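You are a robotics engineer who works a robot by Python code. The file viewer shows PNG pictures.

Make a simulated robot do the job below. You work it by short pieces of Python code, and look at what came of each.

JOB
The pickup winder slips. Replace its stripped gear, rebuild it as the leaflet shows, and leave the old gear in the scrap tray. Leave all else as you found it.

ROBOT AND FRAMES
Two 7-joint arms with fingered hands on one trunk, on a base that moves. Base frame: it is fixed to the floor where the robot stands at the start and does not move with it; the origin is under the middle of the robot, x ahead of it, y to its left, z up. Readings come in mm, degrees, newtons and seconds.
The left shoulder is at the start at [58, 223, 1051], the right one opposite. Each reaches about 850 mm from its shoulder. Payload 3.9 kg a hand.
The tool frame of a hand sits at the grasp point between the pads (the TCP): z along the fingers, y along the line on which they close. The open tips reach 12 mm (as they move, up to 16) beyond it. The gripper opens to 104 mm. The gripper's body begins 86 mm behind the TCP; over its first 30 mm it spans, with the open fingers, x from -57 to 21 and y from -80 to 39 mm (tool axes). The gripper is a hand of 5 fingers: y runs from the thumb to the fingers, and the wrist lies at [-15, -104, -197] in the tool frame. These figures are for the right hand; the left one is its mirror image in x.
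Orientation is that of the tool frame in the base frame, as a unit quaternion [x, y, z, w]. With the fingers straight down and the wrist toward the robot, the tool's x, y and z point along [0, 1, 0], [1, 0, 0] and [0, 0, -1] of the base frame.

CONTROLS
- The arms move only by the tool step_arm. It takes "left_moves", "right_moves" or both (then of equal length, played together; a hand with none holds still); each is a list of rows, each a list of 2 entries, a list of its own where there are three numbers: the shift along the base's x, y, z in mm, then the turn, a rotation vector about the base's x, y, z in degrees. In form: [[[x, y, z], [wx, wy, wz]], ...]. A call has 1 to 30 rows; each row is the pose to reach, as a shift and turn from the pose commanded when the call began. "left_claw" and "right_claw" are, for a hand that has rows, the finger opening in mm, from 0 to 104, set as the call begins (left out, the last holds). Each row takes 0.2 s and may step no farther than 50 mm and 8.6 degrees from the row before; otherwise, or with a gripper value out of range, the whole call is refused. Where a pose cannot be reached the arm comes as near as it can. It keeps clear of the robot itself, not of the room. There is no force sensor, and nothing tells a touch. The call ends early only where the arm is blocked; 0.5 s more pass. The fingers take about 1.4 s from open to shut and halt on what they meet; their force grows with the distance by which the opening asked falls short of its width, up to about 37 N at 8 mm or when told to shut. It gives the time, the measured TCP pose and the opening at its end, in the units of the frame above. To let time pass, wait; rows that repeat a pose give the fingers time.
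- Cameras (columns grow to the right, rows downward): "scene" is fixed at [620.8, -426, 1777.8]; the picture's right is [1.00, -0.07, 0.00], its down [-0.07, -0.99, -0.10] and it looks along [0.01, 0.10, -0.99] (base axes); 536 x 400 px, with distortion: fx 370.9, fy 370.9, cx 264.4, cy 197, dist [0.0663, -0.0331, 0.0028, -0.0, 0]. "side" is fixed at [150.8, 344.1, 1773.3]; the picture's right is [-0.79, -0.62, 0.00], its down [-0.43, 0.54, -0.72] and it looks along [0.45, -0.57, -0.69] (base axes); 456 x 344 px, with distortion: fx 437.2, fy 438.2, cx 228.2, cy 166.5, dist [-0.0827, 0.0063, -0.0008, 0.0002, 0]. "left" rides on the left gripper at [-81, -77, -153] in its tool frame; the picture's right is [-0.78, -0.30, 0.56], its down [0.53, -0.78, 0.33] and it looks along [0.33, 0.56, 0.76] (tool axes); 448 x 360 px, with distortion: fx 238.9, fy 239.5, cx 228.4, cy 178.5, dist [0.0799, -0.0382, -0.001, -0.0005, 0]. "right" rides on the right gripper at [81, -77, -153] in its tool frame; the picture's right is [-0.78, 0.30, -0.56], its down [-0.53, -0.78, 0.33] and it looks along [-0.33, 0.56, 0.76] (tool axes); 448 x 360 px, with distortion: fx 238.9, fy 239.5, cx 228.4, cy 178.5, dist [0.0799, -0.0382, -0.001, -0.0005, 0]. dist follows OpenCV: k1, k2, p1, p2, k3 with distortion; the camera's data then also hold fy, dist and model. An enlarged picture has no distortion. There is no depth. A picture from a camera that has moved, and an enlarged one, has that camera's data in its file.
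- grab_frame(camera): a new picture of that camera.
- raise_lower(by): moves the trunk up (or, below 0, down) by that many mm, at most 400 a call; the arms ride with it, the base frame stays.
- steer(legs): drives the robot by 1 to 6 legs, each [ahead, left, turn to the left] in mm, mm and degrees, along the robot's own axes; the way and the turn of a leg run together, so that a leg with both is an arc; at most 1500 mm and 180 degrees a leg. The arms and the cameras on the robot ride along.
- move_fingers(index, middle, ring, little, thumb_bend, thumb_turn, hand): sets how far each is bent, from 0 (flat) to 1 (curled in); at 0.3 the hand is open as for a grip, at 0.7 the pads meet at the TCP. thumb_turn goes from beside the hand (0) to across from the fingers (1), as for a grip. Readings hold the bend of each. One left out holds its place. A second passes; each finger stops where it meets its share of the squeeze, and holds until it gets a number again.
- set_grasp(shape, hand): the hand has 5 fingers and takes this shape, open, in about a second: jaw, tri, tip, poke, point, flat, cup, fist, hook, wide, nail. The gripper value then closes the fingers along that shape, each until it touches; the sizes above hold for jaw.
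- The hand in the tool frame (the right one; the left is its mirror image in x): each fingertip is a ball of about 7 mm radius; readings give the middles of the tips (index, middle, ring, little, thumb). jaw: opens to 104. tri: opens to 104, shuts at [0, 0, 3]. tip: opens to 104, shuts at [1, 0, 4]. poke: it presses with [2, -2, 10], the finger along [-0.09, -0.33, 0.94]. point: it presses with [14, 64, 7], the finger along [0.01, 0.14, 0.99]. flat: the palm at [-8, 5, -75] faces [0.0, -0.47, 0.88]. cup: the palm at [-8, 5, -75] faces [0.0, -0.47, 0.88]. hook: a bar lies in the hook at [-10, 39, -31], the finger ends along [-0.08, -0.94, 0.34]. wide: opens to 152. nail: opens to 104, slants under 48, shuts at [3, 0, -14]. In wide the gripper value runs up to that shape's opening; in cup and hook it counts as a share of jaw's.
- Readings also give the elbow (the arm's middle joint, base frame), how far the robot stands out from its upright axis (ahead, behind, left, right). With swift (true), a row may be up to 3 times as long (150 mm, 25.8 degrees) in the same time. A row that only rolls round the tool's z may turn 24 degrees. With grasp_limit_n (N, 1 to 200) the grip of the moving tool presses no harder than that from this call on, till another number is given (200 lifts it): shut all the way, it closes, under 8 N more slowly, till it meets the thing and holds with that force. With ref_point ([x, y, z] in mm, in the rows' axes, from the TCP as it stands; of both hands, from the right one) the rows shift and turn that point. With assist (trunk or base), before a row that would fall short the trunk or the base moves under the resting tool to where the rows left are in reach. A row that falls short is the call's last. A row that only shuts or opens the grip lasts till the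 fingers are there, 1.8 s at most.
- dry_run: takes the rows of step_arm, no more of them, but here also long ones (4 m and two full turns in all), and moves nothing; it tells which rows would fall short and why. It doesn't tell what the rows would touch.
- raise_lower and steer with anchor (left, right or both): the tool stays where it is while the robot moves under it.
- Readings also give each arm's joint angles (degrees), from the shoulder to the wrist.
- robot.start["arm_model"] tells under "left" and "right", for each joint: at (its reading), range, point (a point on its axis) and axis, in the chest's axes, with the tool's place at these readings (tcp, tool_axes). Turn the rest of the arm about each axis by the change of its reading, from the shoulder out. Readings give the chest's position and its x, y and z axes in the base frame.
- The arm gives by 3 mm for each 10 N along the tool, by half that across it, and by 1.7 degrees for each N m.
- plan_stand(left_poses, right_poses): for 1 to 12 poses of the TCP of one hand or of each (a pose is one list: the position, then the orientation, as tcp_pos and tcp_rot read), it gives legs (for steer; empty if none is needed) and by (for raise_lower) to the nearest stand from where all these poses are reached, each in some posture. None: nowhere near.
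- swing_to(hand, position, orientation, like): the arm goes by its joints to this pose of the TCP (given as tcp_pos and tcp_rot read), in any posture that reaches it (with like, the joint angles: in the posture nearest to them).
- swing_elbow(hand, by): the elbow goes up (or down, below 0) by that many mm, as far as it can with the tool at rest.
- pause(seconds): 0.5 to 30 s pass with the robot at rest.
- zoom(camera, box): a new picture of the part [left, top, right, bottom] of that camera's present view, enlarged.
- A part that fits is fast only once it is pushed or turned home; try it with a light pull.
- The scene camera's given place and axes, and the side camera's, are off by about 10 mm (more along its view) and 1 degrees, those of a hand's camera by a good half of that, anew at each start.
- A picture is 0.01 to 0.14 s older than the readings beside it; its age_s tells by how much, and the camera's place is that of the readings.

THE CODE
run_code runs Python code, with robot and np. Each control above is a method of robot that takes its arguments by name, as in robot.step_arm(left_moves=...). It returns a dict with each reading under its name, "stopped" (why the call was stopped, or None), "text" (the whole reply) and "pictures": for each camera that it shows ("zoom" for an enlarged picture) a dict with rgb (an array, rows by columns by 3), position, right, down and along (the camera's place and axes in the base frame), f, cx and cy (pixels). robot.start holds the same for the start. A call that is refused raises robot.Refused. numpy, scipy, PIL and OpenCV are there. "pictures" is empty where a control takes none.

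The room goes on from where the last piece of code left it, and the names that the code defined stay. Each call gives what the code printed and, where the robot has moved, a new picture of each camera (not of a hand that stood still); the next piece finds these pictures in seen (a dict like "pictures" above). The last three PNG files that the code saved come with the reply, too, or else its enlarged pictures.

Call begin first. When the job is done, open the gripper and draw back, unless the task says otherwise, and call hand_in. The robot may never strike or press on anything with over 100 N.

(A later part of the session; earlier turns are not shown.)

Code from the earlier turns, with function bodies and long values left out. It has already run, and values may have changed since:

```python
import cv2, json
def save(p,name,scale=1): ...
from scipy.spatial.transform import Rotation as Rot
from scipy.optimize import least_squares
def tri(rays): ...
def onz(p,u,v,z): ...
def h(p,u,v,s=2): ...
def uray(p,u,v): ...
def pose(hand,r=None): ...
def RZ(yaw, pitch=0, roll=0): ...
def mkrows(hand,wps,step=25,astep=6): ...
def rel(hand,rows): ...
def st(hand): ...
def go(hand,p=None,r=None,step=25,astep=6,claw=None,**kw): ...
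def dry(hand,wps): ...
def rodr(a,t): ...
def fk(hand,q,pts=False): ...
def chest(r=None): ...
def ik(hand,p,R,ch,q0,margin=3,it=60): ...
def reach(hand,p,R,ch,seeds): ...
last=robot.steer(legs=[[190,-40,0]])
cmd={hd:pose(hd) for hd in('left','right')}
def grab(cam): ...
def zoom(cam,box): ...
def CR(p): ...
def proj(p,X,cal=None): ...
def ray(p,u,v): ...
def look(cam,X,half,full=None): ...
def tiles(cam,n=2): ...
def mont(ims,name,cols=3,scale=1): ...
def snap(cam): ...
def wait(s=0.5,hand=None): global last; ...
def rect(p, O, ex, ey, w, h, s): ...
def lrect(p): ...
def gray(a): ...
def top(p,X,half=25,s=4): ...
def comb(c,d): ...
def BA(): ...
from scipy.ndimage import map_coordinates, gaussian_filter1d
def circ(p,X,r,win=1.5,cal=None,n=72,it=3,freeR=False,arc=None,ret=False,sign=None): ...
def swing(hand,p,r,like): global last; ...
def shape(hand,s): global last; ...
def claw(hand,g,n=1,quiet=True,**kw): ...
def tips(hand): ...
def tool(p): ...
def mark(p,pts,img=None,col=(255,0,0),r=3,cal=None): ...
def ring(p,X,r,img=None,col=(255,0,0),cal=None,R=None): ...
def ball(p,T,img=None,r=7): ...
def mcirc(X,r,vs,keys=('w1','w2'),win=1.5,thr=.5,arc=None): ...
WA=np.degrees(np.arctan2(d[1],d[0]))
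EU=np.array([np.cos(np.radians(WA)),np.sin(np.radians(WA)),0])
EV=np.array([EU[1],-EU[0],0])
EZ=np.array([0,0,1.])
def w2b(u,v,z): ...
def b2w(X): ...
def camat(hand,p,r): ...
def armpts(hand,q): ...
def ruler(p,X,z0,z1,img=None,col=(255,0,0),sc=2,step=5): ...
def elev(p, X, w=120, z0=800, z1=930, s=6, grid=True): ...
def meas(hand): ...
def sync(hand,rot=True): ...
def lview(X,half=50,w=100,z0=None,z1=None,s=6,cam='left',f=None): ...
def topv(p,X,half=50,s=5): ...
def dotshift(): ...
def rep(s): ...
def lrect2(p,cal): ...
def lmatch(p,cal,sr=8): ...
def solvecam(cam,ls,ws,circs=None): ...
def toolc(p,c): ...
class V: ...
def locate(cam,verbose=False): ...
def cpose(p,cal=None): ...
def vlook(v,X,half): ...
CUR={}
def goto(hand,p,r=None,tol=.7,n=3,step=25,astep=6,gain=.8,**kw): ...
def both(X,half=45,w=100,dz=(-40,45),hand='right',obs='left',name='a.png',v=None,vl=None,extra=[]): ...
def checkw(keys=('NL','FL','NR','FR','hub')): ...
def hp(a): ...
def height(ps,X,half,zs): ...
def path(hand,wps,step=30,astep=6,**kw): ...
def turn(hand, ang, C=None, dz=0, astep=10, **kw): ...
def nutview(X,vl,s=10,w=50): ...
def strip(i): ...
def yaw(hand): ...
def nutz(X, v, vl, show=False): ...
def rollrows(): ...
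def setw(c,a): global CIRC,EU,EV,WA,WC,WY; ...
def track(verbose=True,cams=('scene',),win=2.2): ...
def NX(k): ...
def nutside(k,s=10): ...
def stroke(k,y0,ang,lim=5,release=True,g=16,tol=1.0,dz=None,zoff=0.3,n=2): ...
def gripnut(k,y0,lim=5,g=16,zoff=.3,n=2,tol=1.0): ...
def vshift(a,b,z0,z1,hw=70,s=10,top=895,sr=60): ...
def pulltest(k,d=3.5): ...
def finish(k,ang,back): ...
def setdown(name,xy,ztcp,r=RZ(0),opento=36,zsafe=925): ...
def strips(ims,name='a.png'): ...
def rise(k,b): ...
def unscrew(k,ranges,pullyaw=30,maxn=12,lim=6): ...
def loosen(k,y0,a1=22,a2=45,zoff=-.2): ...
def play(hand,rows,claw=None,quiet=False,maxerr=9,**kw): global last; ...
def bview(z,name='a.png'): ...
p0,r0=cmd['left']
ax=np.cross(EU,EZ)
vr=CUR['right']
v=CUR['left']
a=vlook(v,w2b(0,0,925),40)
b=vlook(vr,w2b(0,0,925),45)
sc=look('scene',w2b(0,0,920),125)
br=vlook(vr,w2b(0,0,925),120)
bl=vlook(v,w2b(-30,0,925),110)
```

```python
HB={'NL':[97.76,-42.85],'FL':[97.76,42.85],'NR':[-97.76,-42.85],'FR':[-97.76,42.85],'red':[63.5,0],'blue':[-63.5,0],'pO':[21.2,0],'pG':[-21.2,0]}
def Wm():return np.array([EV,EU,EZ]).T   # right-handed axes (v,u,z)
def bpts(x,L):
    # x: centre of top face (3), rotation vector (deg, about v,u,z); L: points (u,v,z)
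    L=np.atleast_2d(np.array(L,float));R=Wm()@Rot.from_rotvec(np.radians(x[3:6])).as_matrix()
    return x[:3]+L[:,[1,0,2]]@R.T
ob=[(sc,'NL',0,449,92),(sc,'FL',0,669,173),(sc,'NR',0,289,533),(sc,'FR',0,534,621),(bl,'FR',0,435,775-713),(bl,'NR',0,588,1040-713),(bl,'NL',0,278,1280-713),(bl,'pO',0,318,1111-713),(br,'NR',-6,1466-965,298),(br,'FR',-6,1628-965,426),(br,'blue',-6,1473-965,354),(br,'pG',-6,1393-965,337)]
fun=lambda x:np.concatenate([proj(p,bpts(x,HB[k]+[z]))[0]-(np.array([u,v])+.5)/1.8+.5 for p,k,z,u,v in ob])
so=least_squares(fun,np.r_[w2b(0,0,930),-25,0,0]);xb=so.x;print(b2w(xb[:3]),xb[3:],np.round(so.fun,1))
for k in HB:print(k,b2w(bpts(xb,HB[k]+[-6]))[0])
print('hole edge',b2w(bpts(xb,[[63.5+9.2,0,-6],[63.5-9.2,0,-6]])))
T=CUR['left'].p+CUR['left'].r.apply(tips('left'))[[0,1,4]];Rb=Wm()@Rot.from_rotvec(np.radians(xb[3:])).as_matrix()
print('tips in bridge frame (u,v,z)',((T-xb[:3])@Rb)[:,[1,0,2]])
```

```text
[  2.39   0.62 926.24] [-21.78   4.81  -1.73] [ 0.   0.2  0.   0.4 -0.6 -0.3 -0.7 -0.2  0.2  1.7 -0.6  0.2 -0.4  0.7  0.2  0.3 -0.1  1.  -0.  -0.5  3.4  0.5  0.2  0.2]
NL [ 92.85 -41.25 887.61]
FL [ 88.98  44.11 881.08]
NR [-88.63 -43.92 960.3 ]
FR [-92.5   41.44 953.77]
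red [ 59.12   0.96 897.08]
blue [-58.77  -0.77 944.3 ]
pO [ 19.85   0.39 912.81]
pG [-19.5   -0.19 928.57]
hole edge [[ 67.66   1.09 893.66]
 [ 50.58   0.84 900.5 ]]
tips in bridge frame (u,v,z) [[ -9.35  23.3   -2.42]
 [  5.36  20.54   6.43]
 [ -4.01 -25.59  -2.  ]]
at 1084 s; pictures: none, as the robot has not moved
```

```python
BP={'wb':19.,'wa':11.,'hs':3.7,'hp':4.6,'hr':9.2,'hb':8.2}
def bmodel():
    M=[] # u,v,nu,nv,key,sign
    for sv in(1,-1):
        for u in np.arange(-54,55,3.):M.append((u,0,0,sv,'wb',1))
    for k in('NL','FL','NR','FR'):
        e=np.array(HB[k]);s0=np.array([np.sign(e[0])*63.5,0]);d=(e-s0)/np.linalg.norm(e-s0);n=np.array([-d[1],d[0]])
        for t in np.arange(27,55,3.):
            for sg in(1,-1):M.append((*(s0+t*d),*(sg*n),'wa',1))
        for a in np.radians(np.arange(-80,81,10)):M.append((*e,*(d*np.cos(a)+n*np.sin(a)),'wa',1))
    for k,key in[('NL','hs'),('FL','hs'),('NR','hs'),('FR','hs'),('pO','hp'),('pG','hp'),('red','hr'),('blue','hb')]:
        for a in np.radians(np.arange(0,360,20)):M.append((*HB[k],-np.cos(a),-np.sin(a),key,-1))
    return M
BM=bmodel();BMc=np.array([m[:2] for m in BM]);BMn=np.array([m[2:4] for m in BM]);BMs=np.array([m[5] for m in BM]);BMk=[m[4] for m in BM]
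def bfit(x,pics,wins=(3,2,1.2,.8),free=False,draw=None,thr=6,prior=None):
    x=np.array(x,float);keys=list(BP);ki=np.array([keys.index(k) for k in BMk]);bp=np.array([BP[k] for k in keys])
    gs=[cv2.GaussianBlur(p['rgb'].astype(np.float32).mean(2),(0,0),.7) for p in pics]
    for win in wins:
        O=[]
        for p,g in zip(pics,gs):
            uv=BMc+BMn*(bp[ki]*BMs)[:,None];o=cpose(p)[0];Xt=bpts(x,np.c_[uv,0*ki]);N=bpts(x,np.c_[uv+BMn,0*ki])-Xt;up=bpts(x,[0,0,1])[0]-x[:3]
            above=(o-x[:3])@up>0;faces=((o-Xt)*N).sum(1)>0;z=np.where(faces==above,-6.,0.)
            X=bpts(x,np.c_[uv,z]);a=proj(p,X);tg=proj(p,X+np.cross(up,N)*.5)-a;nn=np.c_[-tg[:,1],tg[:,0]];nn/=np.linalg.norm(nn,axis=1)[:,None]+1e-9
            nn*=np.sign(((proj(p,X+N*.5)-a)*nn).sum(1))[:,None];sc_=p['f']/np.linalg.norm(X-o,axis=1)
            t=np.linspace(-1,1,41)[None,:]*np.maximum(win*sc_,2.5)[:,None];m=a[:,None,:]+t[...,None]*nn[:,None,:]
            ok=((m[...,0]>1)&(m[...,0]<g.shape[1]-2)&(m[...,1]>1)&(m[...,1]<g.shape[0]-2)).all(1)
            pr=map_coordinates(g,[m[...,1],m[...,0]],order=1,mode='nearest');gr=np.gradient(gaussian_filter1d(pr,1.5,axis=1),axis=1)/(t[:,1]-t[:,0])[:,None]
            j=gr.argmax(1);I=np.arange(len(j));ok&=(j>1)&(j<39)&(gr[I,j]>thr)&(pr[I,np.maximum(j-10,0)]<150)
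            O.append((p,np.where(ok)[0],z[ok],(a+t[I,j][:,None]*nn)[ok],nn[ok]))
        def fun(y):
            b=y[6:] if free else bp;uv=BMc+BMn*(b[ki]*BMs)[:,None]
            r=[((proj(p,bpts(y[:6],np.c_[uv[I],z]))-U)*nn).sum(1) for p,I,z,U,nn in O if len(I)]
            if free:r.append((b-bp)*.3)
            if prior is not None:r.append((y[:6]-prior[0])/prior[1]*.3)
            return np.concatenate(r)
        so=least_squares(fun,np.r_[x,bp] if free else x,loss='cauchy',f_scale=max(.35,win*.4));x=so.x[:6]
        if free:bp=so.x[6:]
    if free:print(dict(zip(keys,bp.round(2))))
    if draw:
        ims=[]
        for p,I,z,U,nn in O:
            im=cv2.resize(p['rgb'],None,fx=1.6,fy=1.6);uv=BMc+BMn*(bp[ki]*BMs)[:,None]
            for q in proj(p,bpts(x,np.c_[uv[I],z])):cv2.circle(im,(int((q[0]+.5)*1.6-.5),int((q[1]+.5)*1.6-.5)),1,(255,0,0),-1)
            ims.append(im)
        mont(ims,draw,2)
    print('bridge',b2w(x[:3]),'rot(v,u,z)',x[3:],'n',[len(o[1]) for o in O],'inl',round((np.abs(so.fun)<.6).mean(),2))
    return (x,bp) if free else x
xb,bp=bfit(xb,[sc,bl,br],free=True,draw='a.png')
```

```text
{'wb': np.float64(18.73), 'wa': np.float64(11.86), 'hs': np.float64(3.59), 'hp': np.float64(-3.04), 'hr': np.float64(1.89), 'hb': np.float64(8.37)}
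bridge [  2.56   0.65 925.96] rot(v,u,z) [-21.79   4.78  -1.54] n [238, 188, 263] inl 0.62
at 1084 s; pictures: a.png
```

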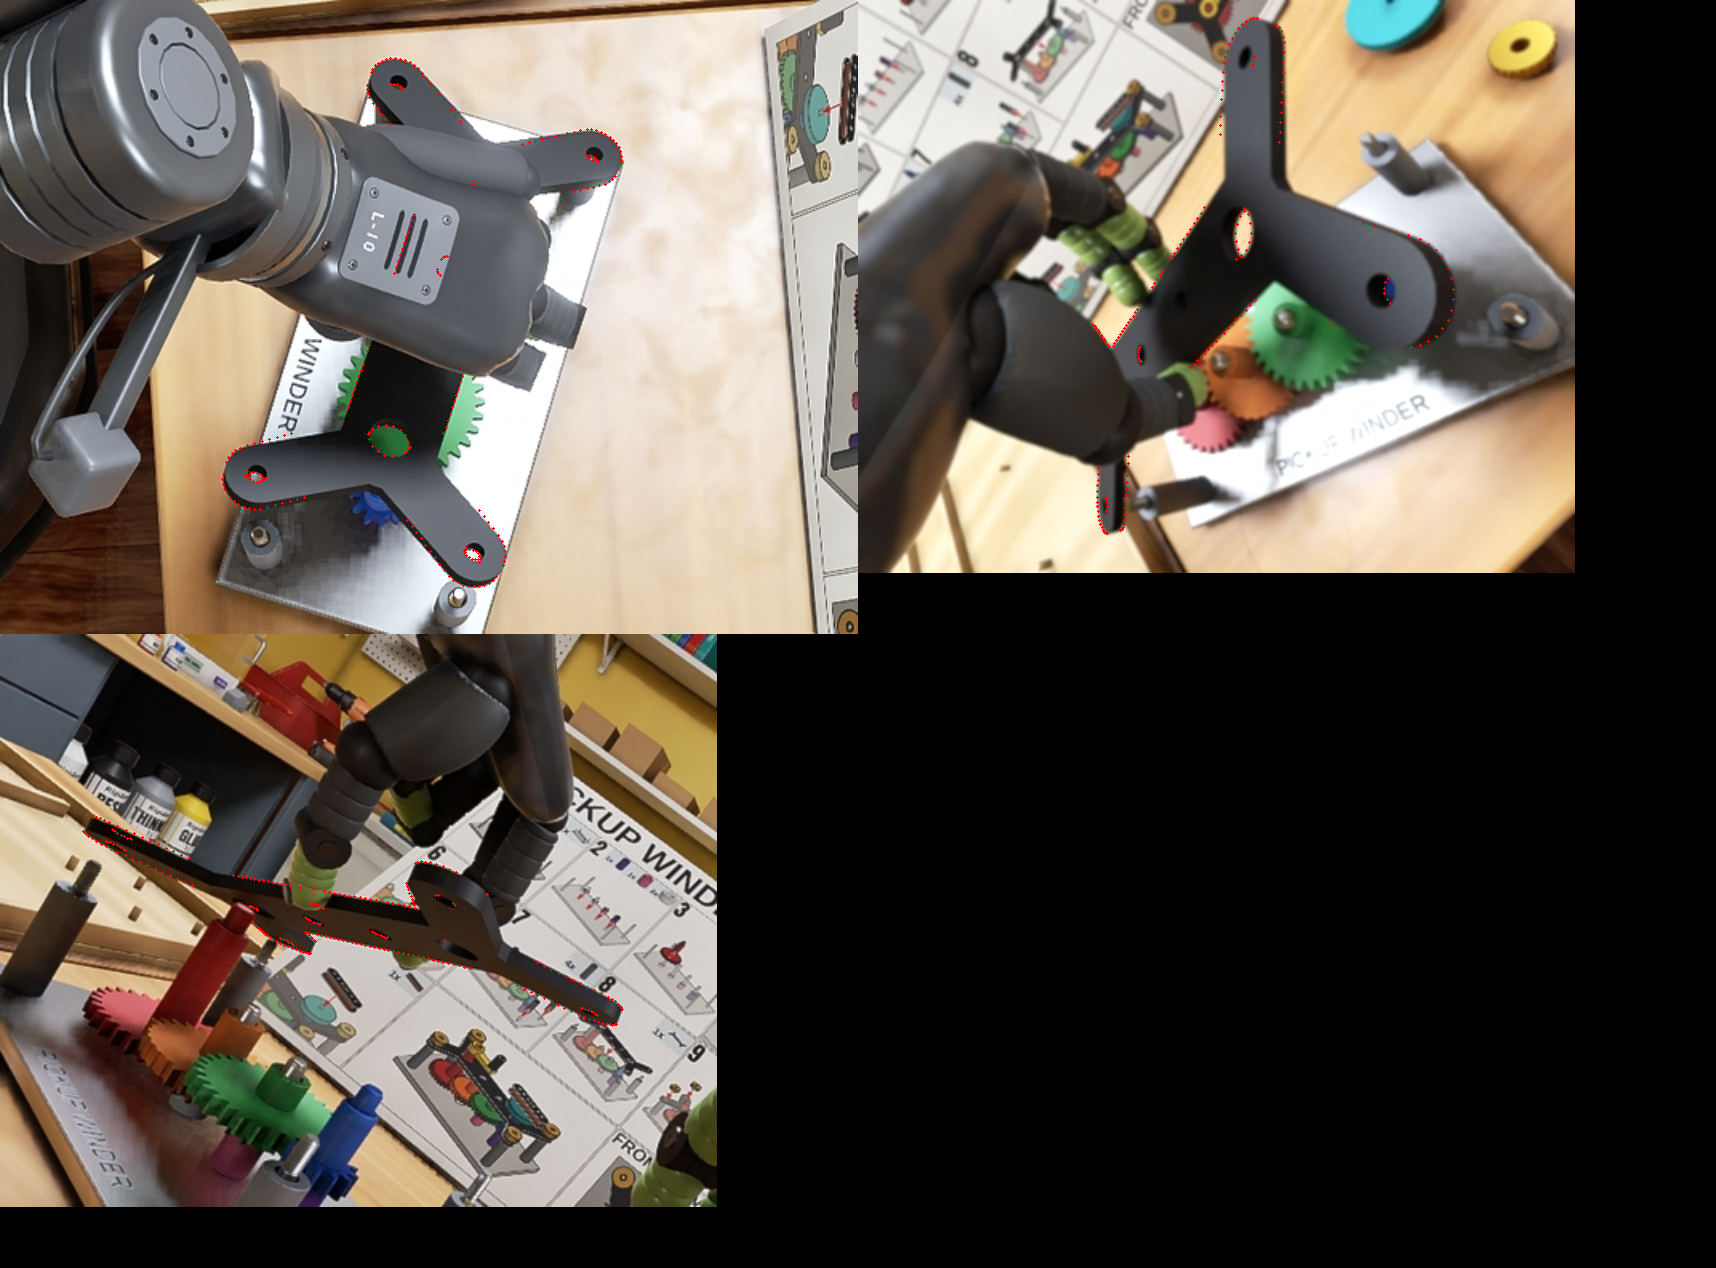

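```python
BP['wa']=11.9;BP['wb']=18.8
def bmeas(x,draw=None,wins=(5,3,2,1.2,.8),cams=('scene','right','left')):
    pics=[]
    for c in cams:
        if c in cmd:
            vv=locate(c);CUR[c]=vv;pics.append(vlook(vv,x[:3]-(30*EU if c=='left' else 0),115))
        else:pics.append(look(c,x[:3],125))
    return bfit(x,pics,wins,draw=draw)
go('left',cmd['left'][0]+[0,0,7]+1.0*EU,step=1.5)
x1=xb.copy();x1[:3]+=[0,0,7]+EU
x1=bmeas(x1,'a.png');print(tips('left')[[0,1,4]].tolist())
```

```text
left t 1085.5 pos [ 667.9 -237.9  937.4] err [ 1.81 -0.39  0.4 ] rerr [-0.05 -0.18 -0.13] gap 33.1 J [ 83 -14 -89  70  43 -82  63]
bridge [  5.59   2.08 933.02] rot(v,u,z) [-22.94   5.84  -3.04] n [233, 244, 191] inl 0.58
[[-8.0, 24.2, 3.9], [9.3, 22.4, 4.0], [0.9, -24.4, 2.7]]
at 1086 s; pictures: scene, left, side, a.png
```

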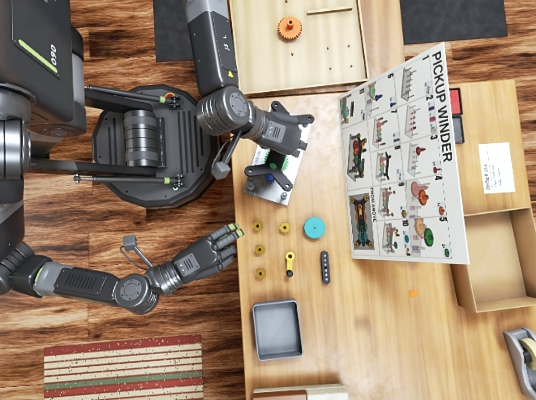

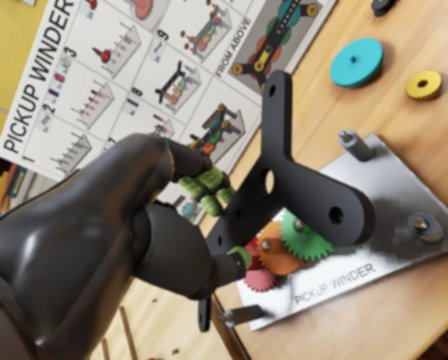

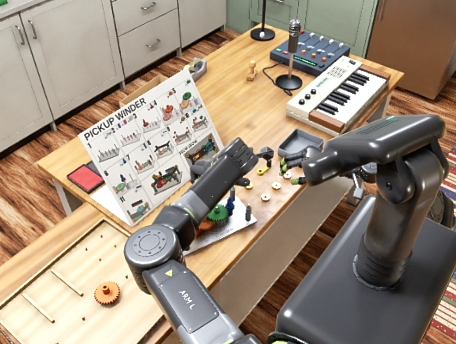

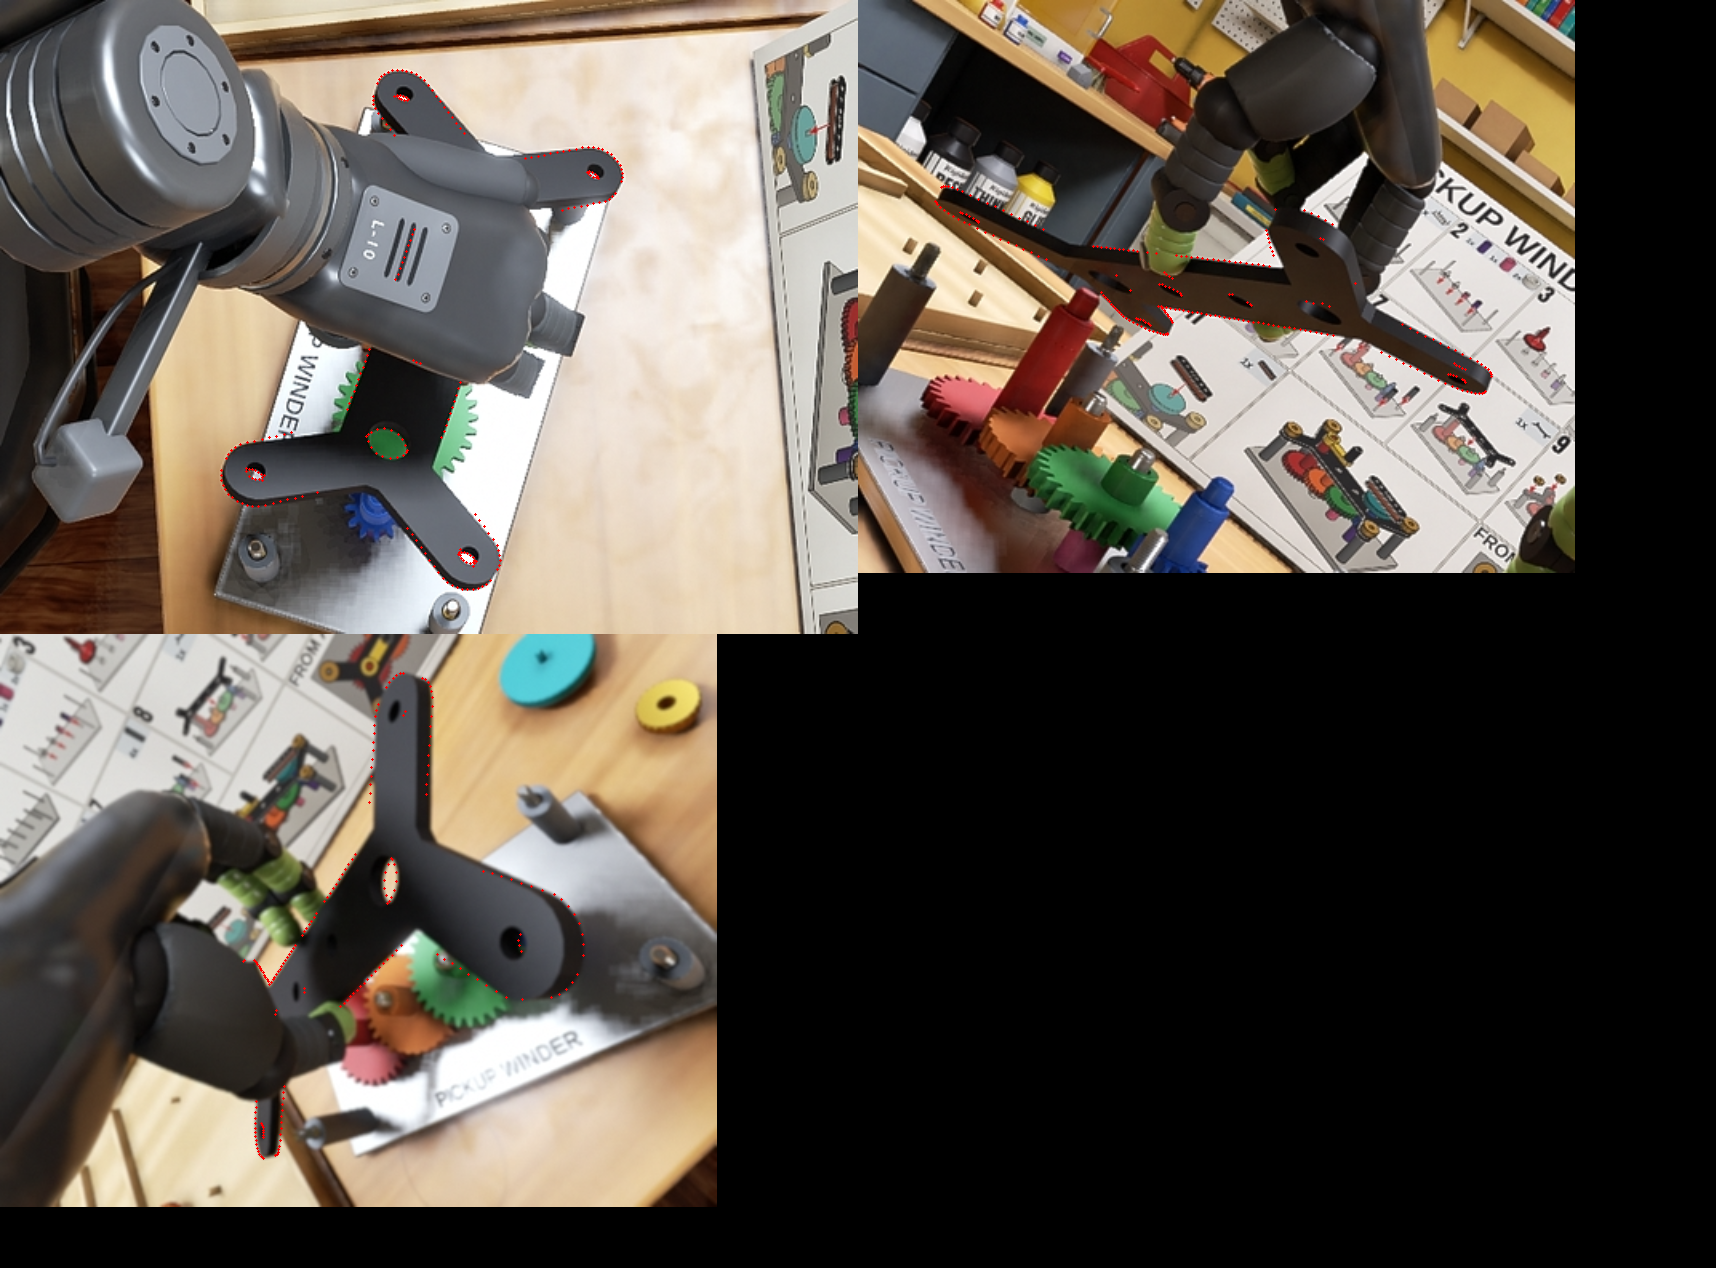

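```python
def Rbr(x):return Rot.from_matrix(Wm())*Rot.from_rotvec(np.radians(x[3:6]))
def inhand(x,v):return v.r.inv().apply(x[:3]-v.p),v.r.inv()*Rbr(x)
def handfor(c,ang,ih,extra=Rot.identity()):
    eu=np.array([np.cos(np.radians(ang)),np.sin(np.radians(ang)),0]);Rb=extra*Rot.from_matrix(np.array([[eu[1],-eu[0],0],eu,EZ]).T)
    r=Rb*ih[1].inv();return np.array(c,float)-r.apply(ih[0]),r
ih=inhand(x1,CUR['left']);print(ih[0])
RC=np.array([826,181.6,824.3])
wps=[handfor(w2b(5,2,965),WA,ih),handfor([740,-20,965],82,ih),handfor(RC+[0,0,110],92,ih),handfor(RC+[0,0,25],92,ih)]
print(dry('left',wps+[handfor(RC,92,ih)]))
q=last['left_joint angles']
for p,r in wps+[handfor(RC,92,ih)]:
    q,e=ik('left',p,r,chest(),q);print(p,q.round(),round(e,1),'cam',camat('left',p,r)['position'].round(),armpts('left',q)[[3,5]].round().tolist())
```

```text
[3.01 1.3  5.25]
left hand would fall short: row 1 (row 1: joint 2 at its end (1 is at the shoulder); short by 9.0 mm and 8.0 degrees; another posture of the arm reaches the last pose; with assist the robot looks for a place from which the rows are in reach)
left fingertips at the last pose, as now bent (base frame): [[850.0, 173.0, 823.0], [846.0, 187.0, 832.0], [815.0, 160.0, 896.0], [812.0, 168.0, 907.0], [802.0, 177.0, 823.0]]
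[ 666.11 -239.05  967.61] [  74.  -20.  -81.   64.   18. -109.   54.] 91.0 cam [ 535. -353. 1043.] [[492.0, 51.0, 1100.0], [553.0, -244.0, 1123.0]]
[737.83 -25.18 967.61] [  75.    4.  -79.   83.   19. -105.   50.] 0.0 cam [ 636. -166. 1043.] [[519.0, 183.0, 1096.0], [605.0, -106.0, 1129.0]]
[824.76 176.13 936.91] [ 74.  23. -76.  75.  19. -88.  44.] 0.1 cam [ 749.   20. 1012.] [[499.0, 293.0, 1096.0], [708.0, 73.0, 1098.0]]
[824.76 176.13 851.91] [ 67.  21. -80.  68.  14. -80.  50.] 0.1 cam [749.  20. 927.] [[490.0, 279.0, 1059.0], [708.0, 73.0, 1013.0]]
[824.76 176.13 826.91] [ 65.  19. -81.  65.  13. -78.  51.] 0.0 cam [749.  20. 902.] [[488.0, 272.0, 1049.0], [708.0, 73.0, 988.0]]
at 1086 s; pictures: scene, side
```

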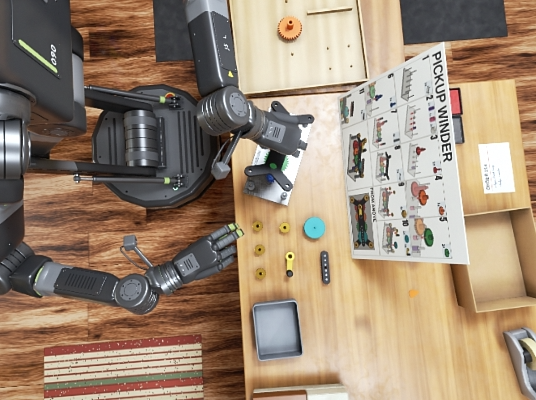

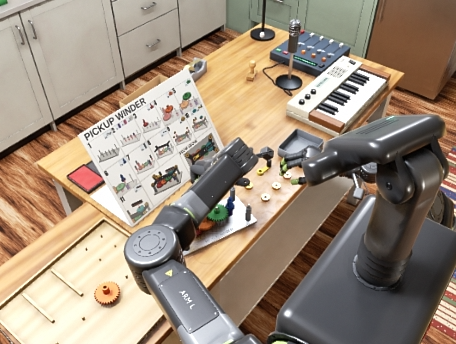

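```python
p0,r0=cmd['left']
w2=[(p0+[0,0,30],r0),(p0+[25,80,35],r0),wps[1],wps[2],wps[3]]
t=dry('left',w2);print(t.split('\n')[0])
if t.startswith('every'):
    rows=mkrows('left',w2[:1],8)
    rows=mkrows('left',w2,18,3)
    play('left',rows)
    v=locate('left',True);CUR['left']=v
    x2=np.r_[v.p+v.r.apply(ih[0]),np.degrees((Rot.from_matrix(Wm()).inv()*v.r*ih[1]).as_rotvec())]
    pics=[vlook(v,x2[:3]+[0,-30,0],115),look('side',x2[:3],125),look('scene',x2[:3]+[0,-60,0],100)]
    print(x2);x3=bfit(x2,pics,(8,5,3,2,1.2,.8),draw='a.png');print(x3,tips('left')[[0,1,4]].tolist())
    print('tilt',np.degrees((Rbr(x3)*Rot.from_euler('z',-2,degrees=True)).as_rotvec()))
```

```text
every row is in reach
left t 1093.4 pos [826.1 175.7 851. ] err [ 1.34 -0.43 -0.91] rerr [ 0.17  0.1  -0.14] gap 33.0 J [  80   21 -103   69   30  -76   62]
left located [826.77 177.32 850.97] vs pic [0. 0. 0.] (0, 0, np.float64(0.0))
[828.02 182.8  848.38   0.13   0.09  23.  ]
bridge [448.19  -1.73 849.89] rot(v,u,z) [ 0.22  0.77 22.3 ] n [153, 223, 93] inl 0.53
[825.24 180.4  849.89   0.22   0.77  22.3 ] [[-9.0, 22.7, 4.4], [9.3, 22.4, 4.0], [-0.1, -25.0, 2.4]]
tilt [ 0.34  0.71 -0.76]
at 1093 s; pictures: scene, left, side, a.png
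```

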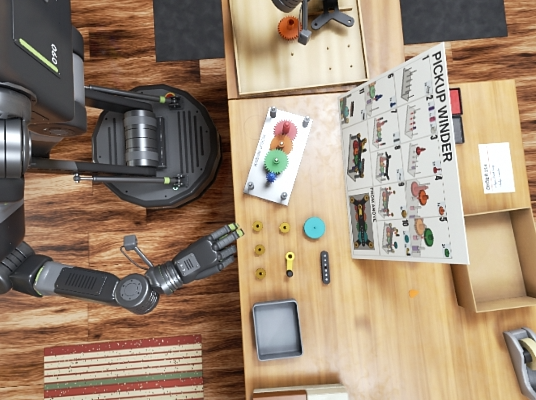

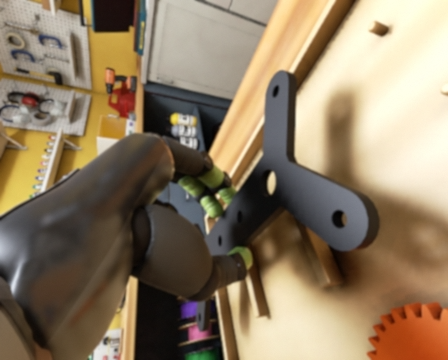

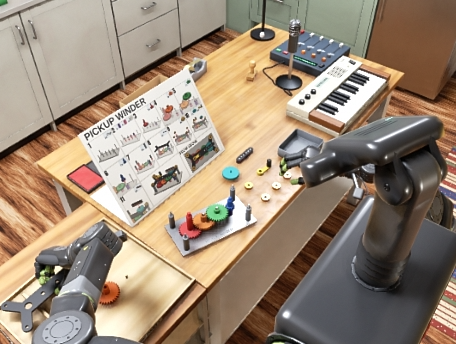

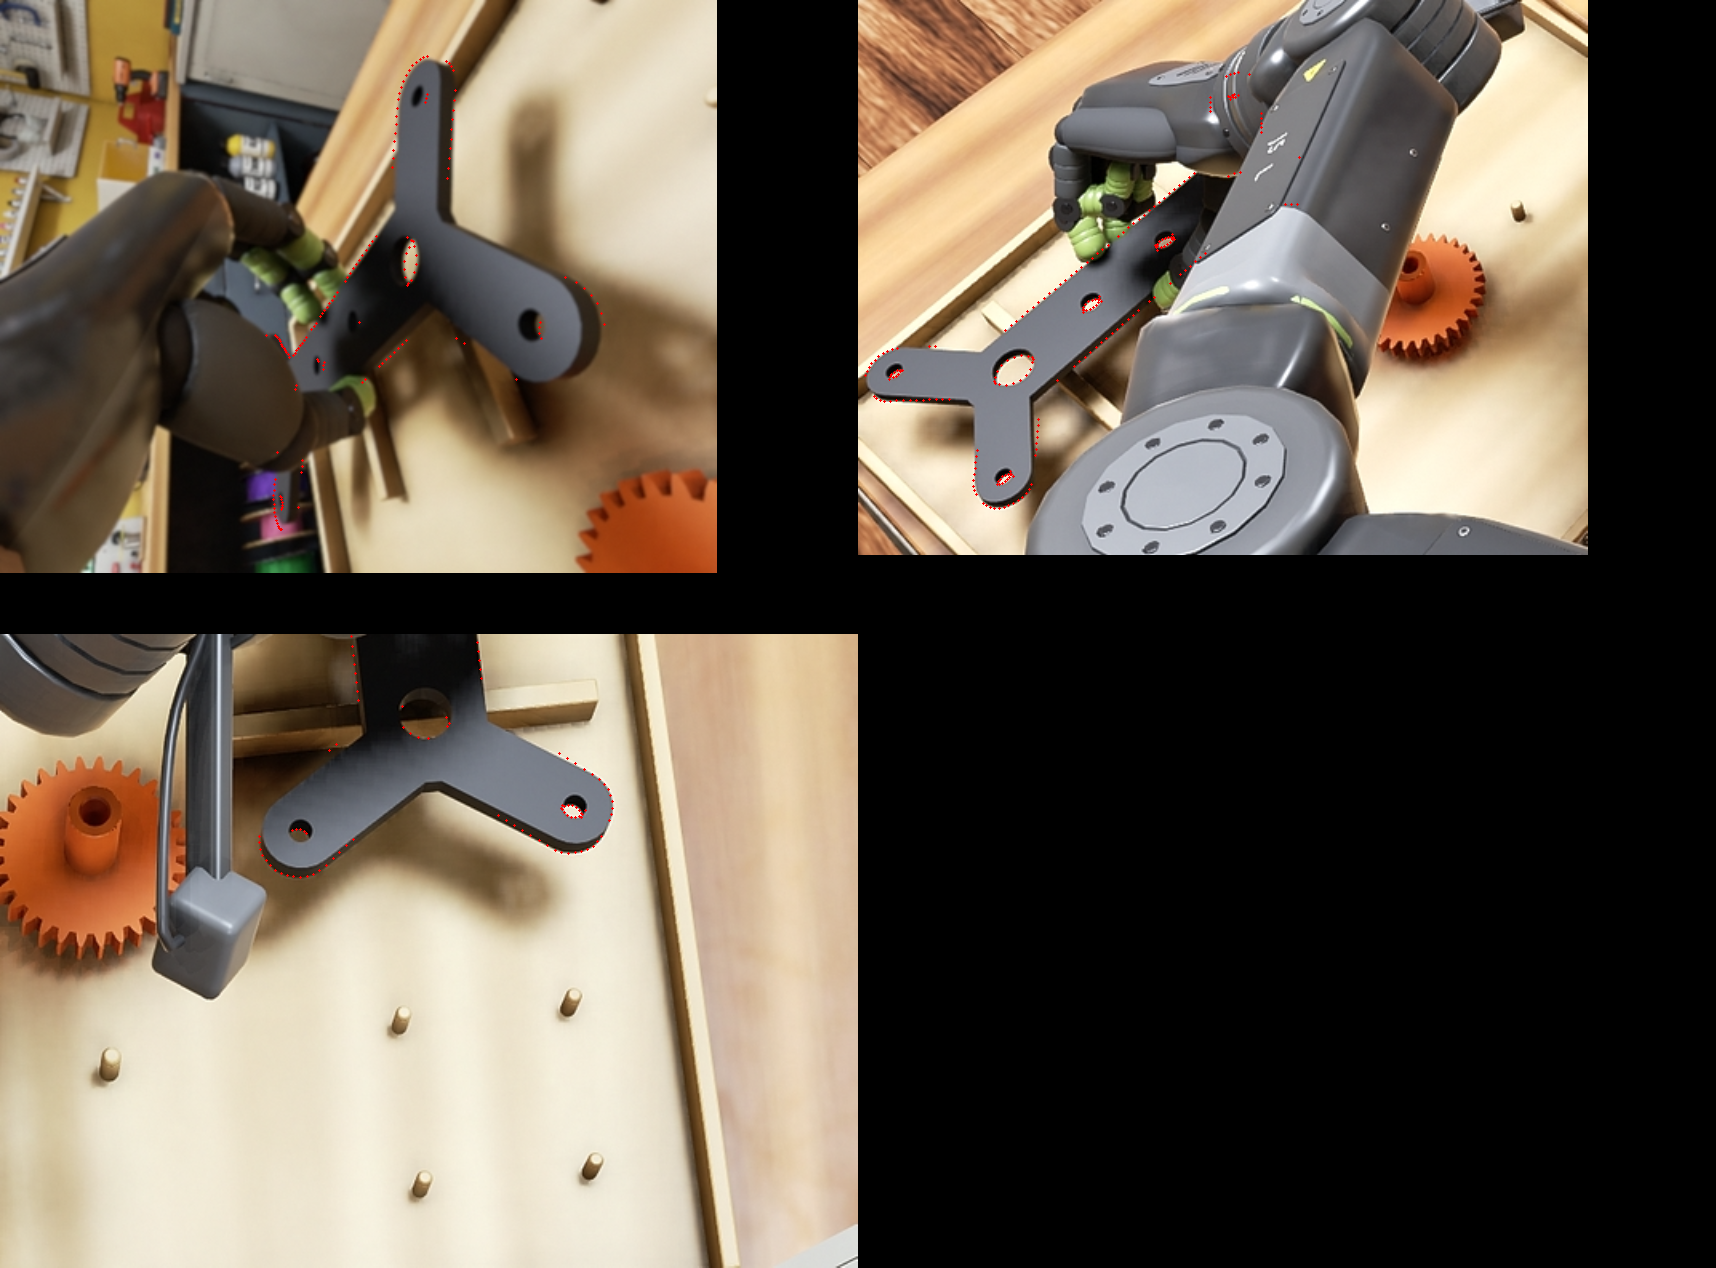

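```python
go('left',cmd['left'][0]+[0.5,1,-20],step=4);go('left',cmd['left'][0]+[0,0,-6],step=1.5)
a=look('side',RC,125)
claw('left',54,4);go('left',cmd['left'][0]+[0,0,40],step=5);go('left',cmd['left'][0]+[-40,0,90],RZ(0),step=20)
go('left',[640,200,1020],RZ(0))
b=look('side',RC,125);c=look('scene',RC+[0,-60,0],100)
mont([a,b,c],'a.png',2,1.5)
```

```text
left t 1094.9 pos [826.6 177.1 834. ] err [ 1.34 -0.03  2.09] rerr [ 0.08  0.18 -0.12] gap 31.9 J [  78   20 -103   66   28  -74   62]
left t 1096.1 pos [827.3 177.1 827.5] err [ 2.04 -0.03  1.59] rerr [ 0.17  0.1  -0.14] gap 31.9 J [  77   19 -103   66   28  -74   62]
left t 1100.2 pos [826.4 176.7 867.6] err [ 1.14 -0.43  1.69] rerr [ 0.17  0.1  -0.14] gap 53.4 J [  81   22 -102   70   31  -77   61]
left t 1101.9 pos [785.8 176.  956.8] err [ 0.54 -1.13  0.89] rerr [ 0.08 -0.08  0.24] gap 53.4 J [ 86  43 -87  89  57 -65  53]
left t 1104.5 pos [ 640.6  200.  1020.3] err [0.6 0.  0.3] rerr [ 0.   -0.16  0.16] gap 53.4 J [ 91  63 -83 124  60 -77  63]
at 1104 s; pictures: scene, left, side, a.png
```

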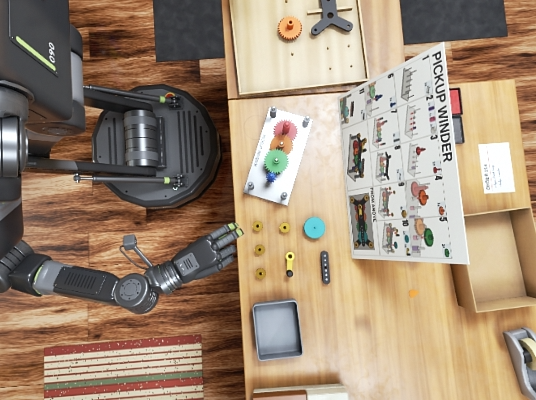

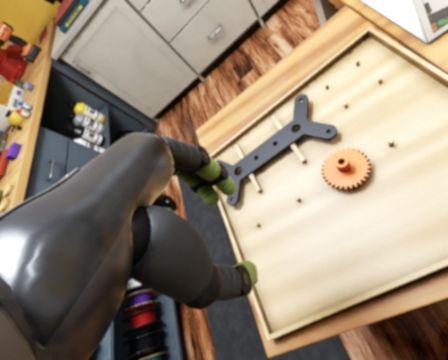

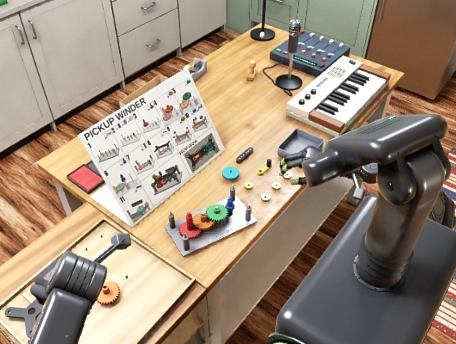

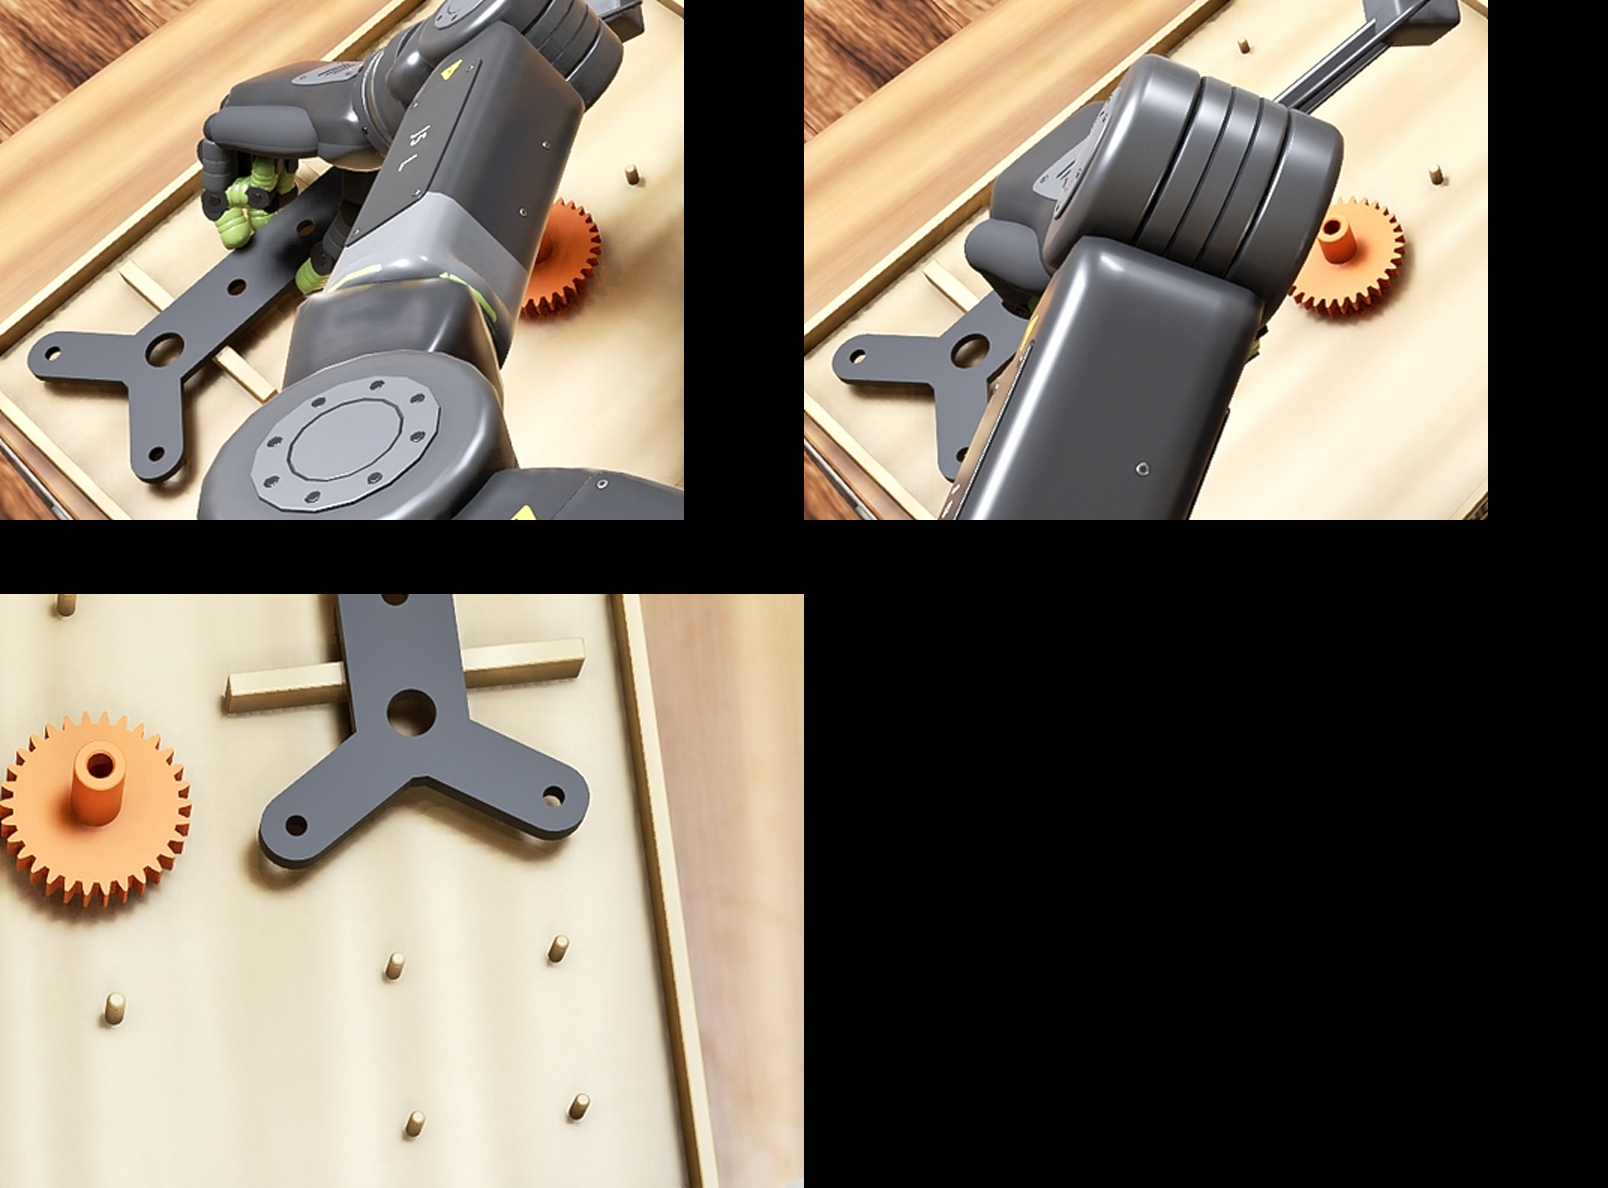

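```python
shape('left','fist')
pL,rL=np.array([550,-5,900.]),RZ(-45,50)
swing('left',[550,30,1000],RZ(-45,45),[20,48,-45,135,5,-20,38]);go('left',pL,rL);wait(.5)
track(cams=('scene',));vl=CUR['left']=locate('left',True);vr=CUR['right']=locate('right',True)
f=grab('scene');s1=look('scene',w2b(35,0,835),58,f);s2=look('scene',w2b(-35,0,835),58,f)
GO=(s1,s2)
mont([topv(s1,w2b(35,0,833),62,7),topv(s2,w2b(-35,0,843),62,7)],'a.png',2)
b1=vlook(vl,w2b(21,0,840),55);b2=vlook(vl,w2b(-30,0,840),55);b3=vlook(vr,w2b(21,0,840),55);b4=vlook(vr,w2b(-30,0,840),55)
GS=(b1,b2,b3,b4)
mont([elev(b1,w2b(21.2,0,0),100,805,885,8),elev(b2,w2b(-21.2,0,0),100,805,885,8),elev(b3,w2b(21.2,0,0),100,805,885,8),elev(b4,w2b(-21.2,0,0),100,805,885,8)],'b.png',2)
```

```text
None
left t 1109.0 pos [550.5  30.  999.9] err [ 0.5  0.  -0.1] rerr [ 0.05 -0.02  0.1 ] gap 0.0 J [ 23  61 -47 143   3 -28  53]
left t 1110.6 pos [551.4  -4.2 899.7] err [ 1.4  0.8 -0.3] rerr [-0.   -0.19 -0.02] gap 0.0 J [  2  44 -42 128 -19 -12  50]
winder [-0.55 -0.08] -0.43 ['sNR', 'sFR', 'sNL', 'sFL'] res 0.08
left located [552.15  -4.67 899.26] vs pic [ 1.07 -0.08  0.04] (127, 0, np.float64(0.09))
right located [ 539.63 -429.5   926.72] vs pic [-0.26  0.17  0.25] (153, 1, np.float64(0.07))
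at 1111 s; pictures: scene, left, side, a.png, b.png
```

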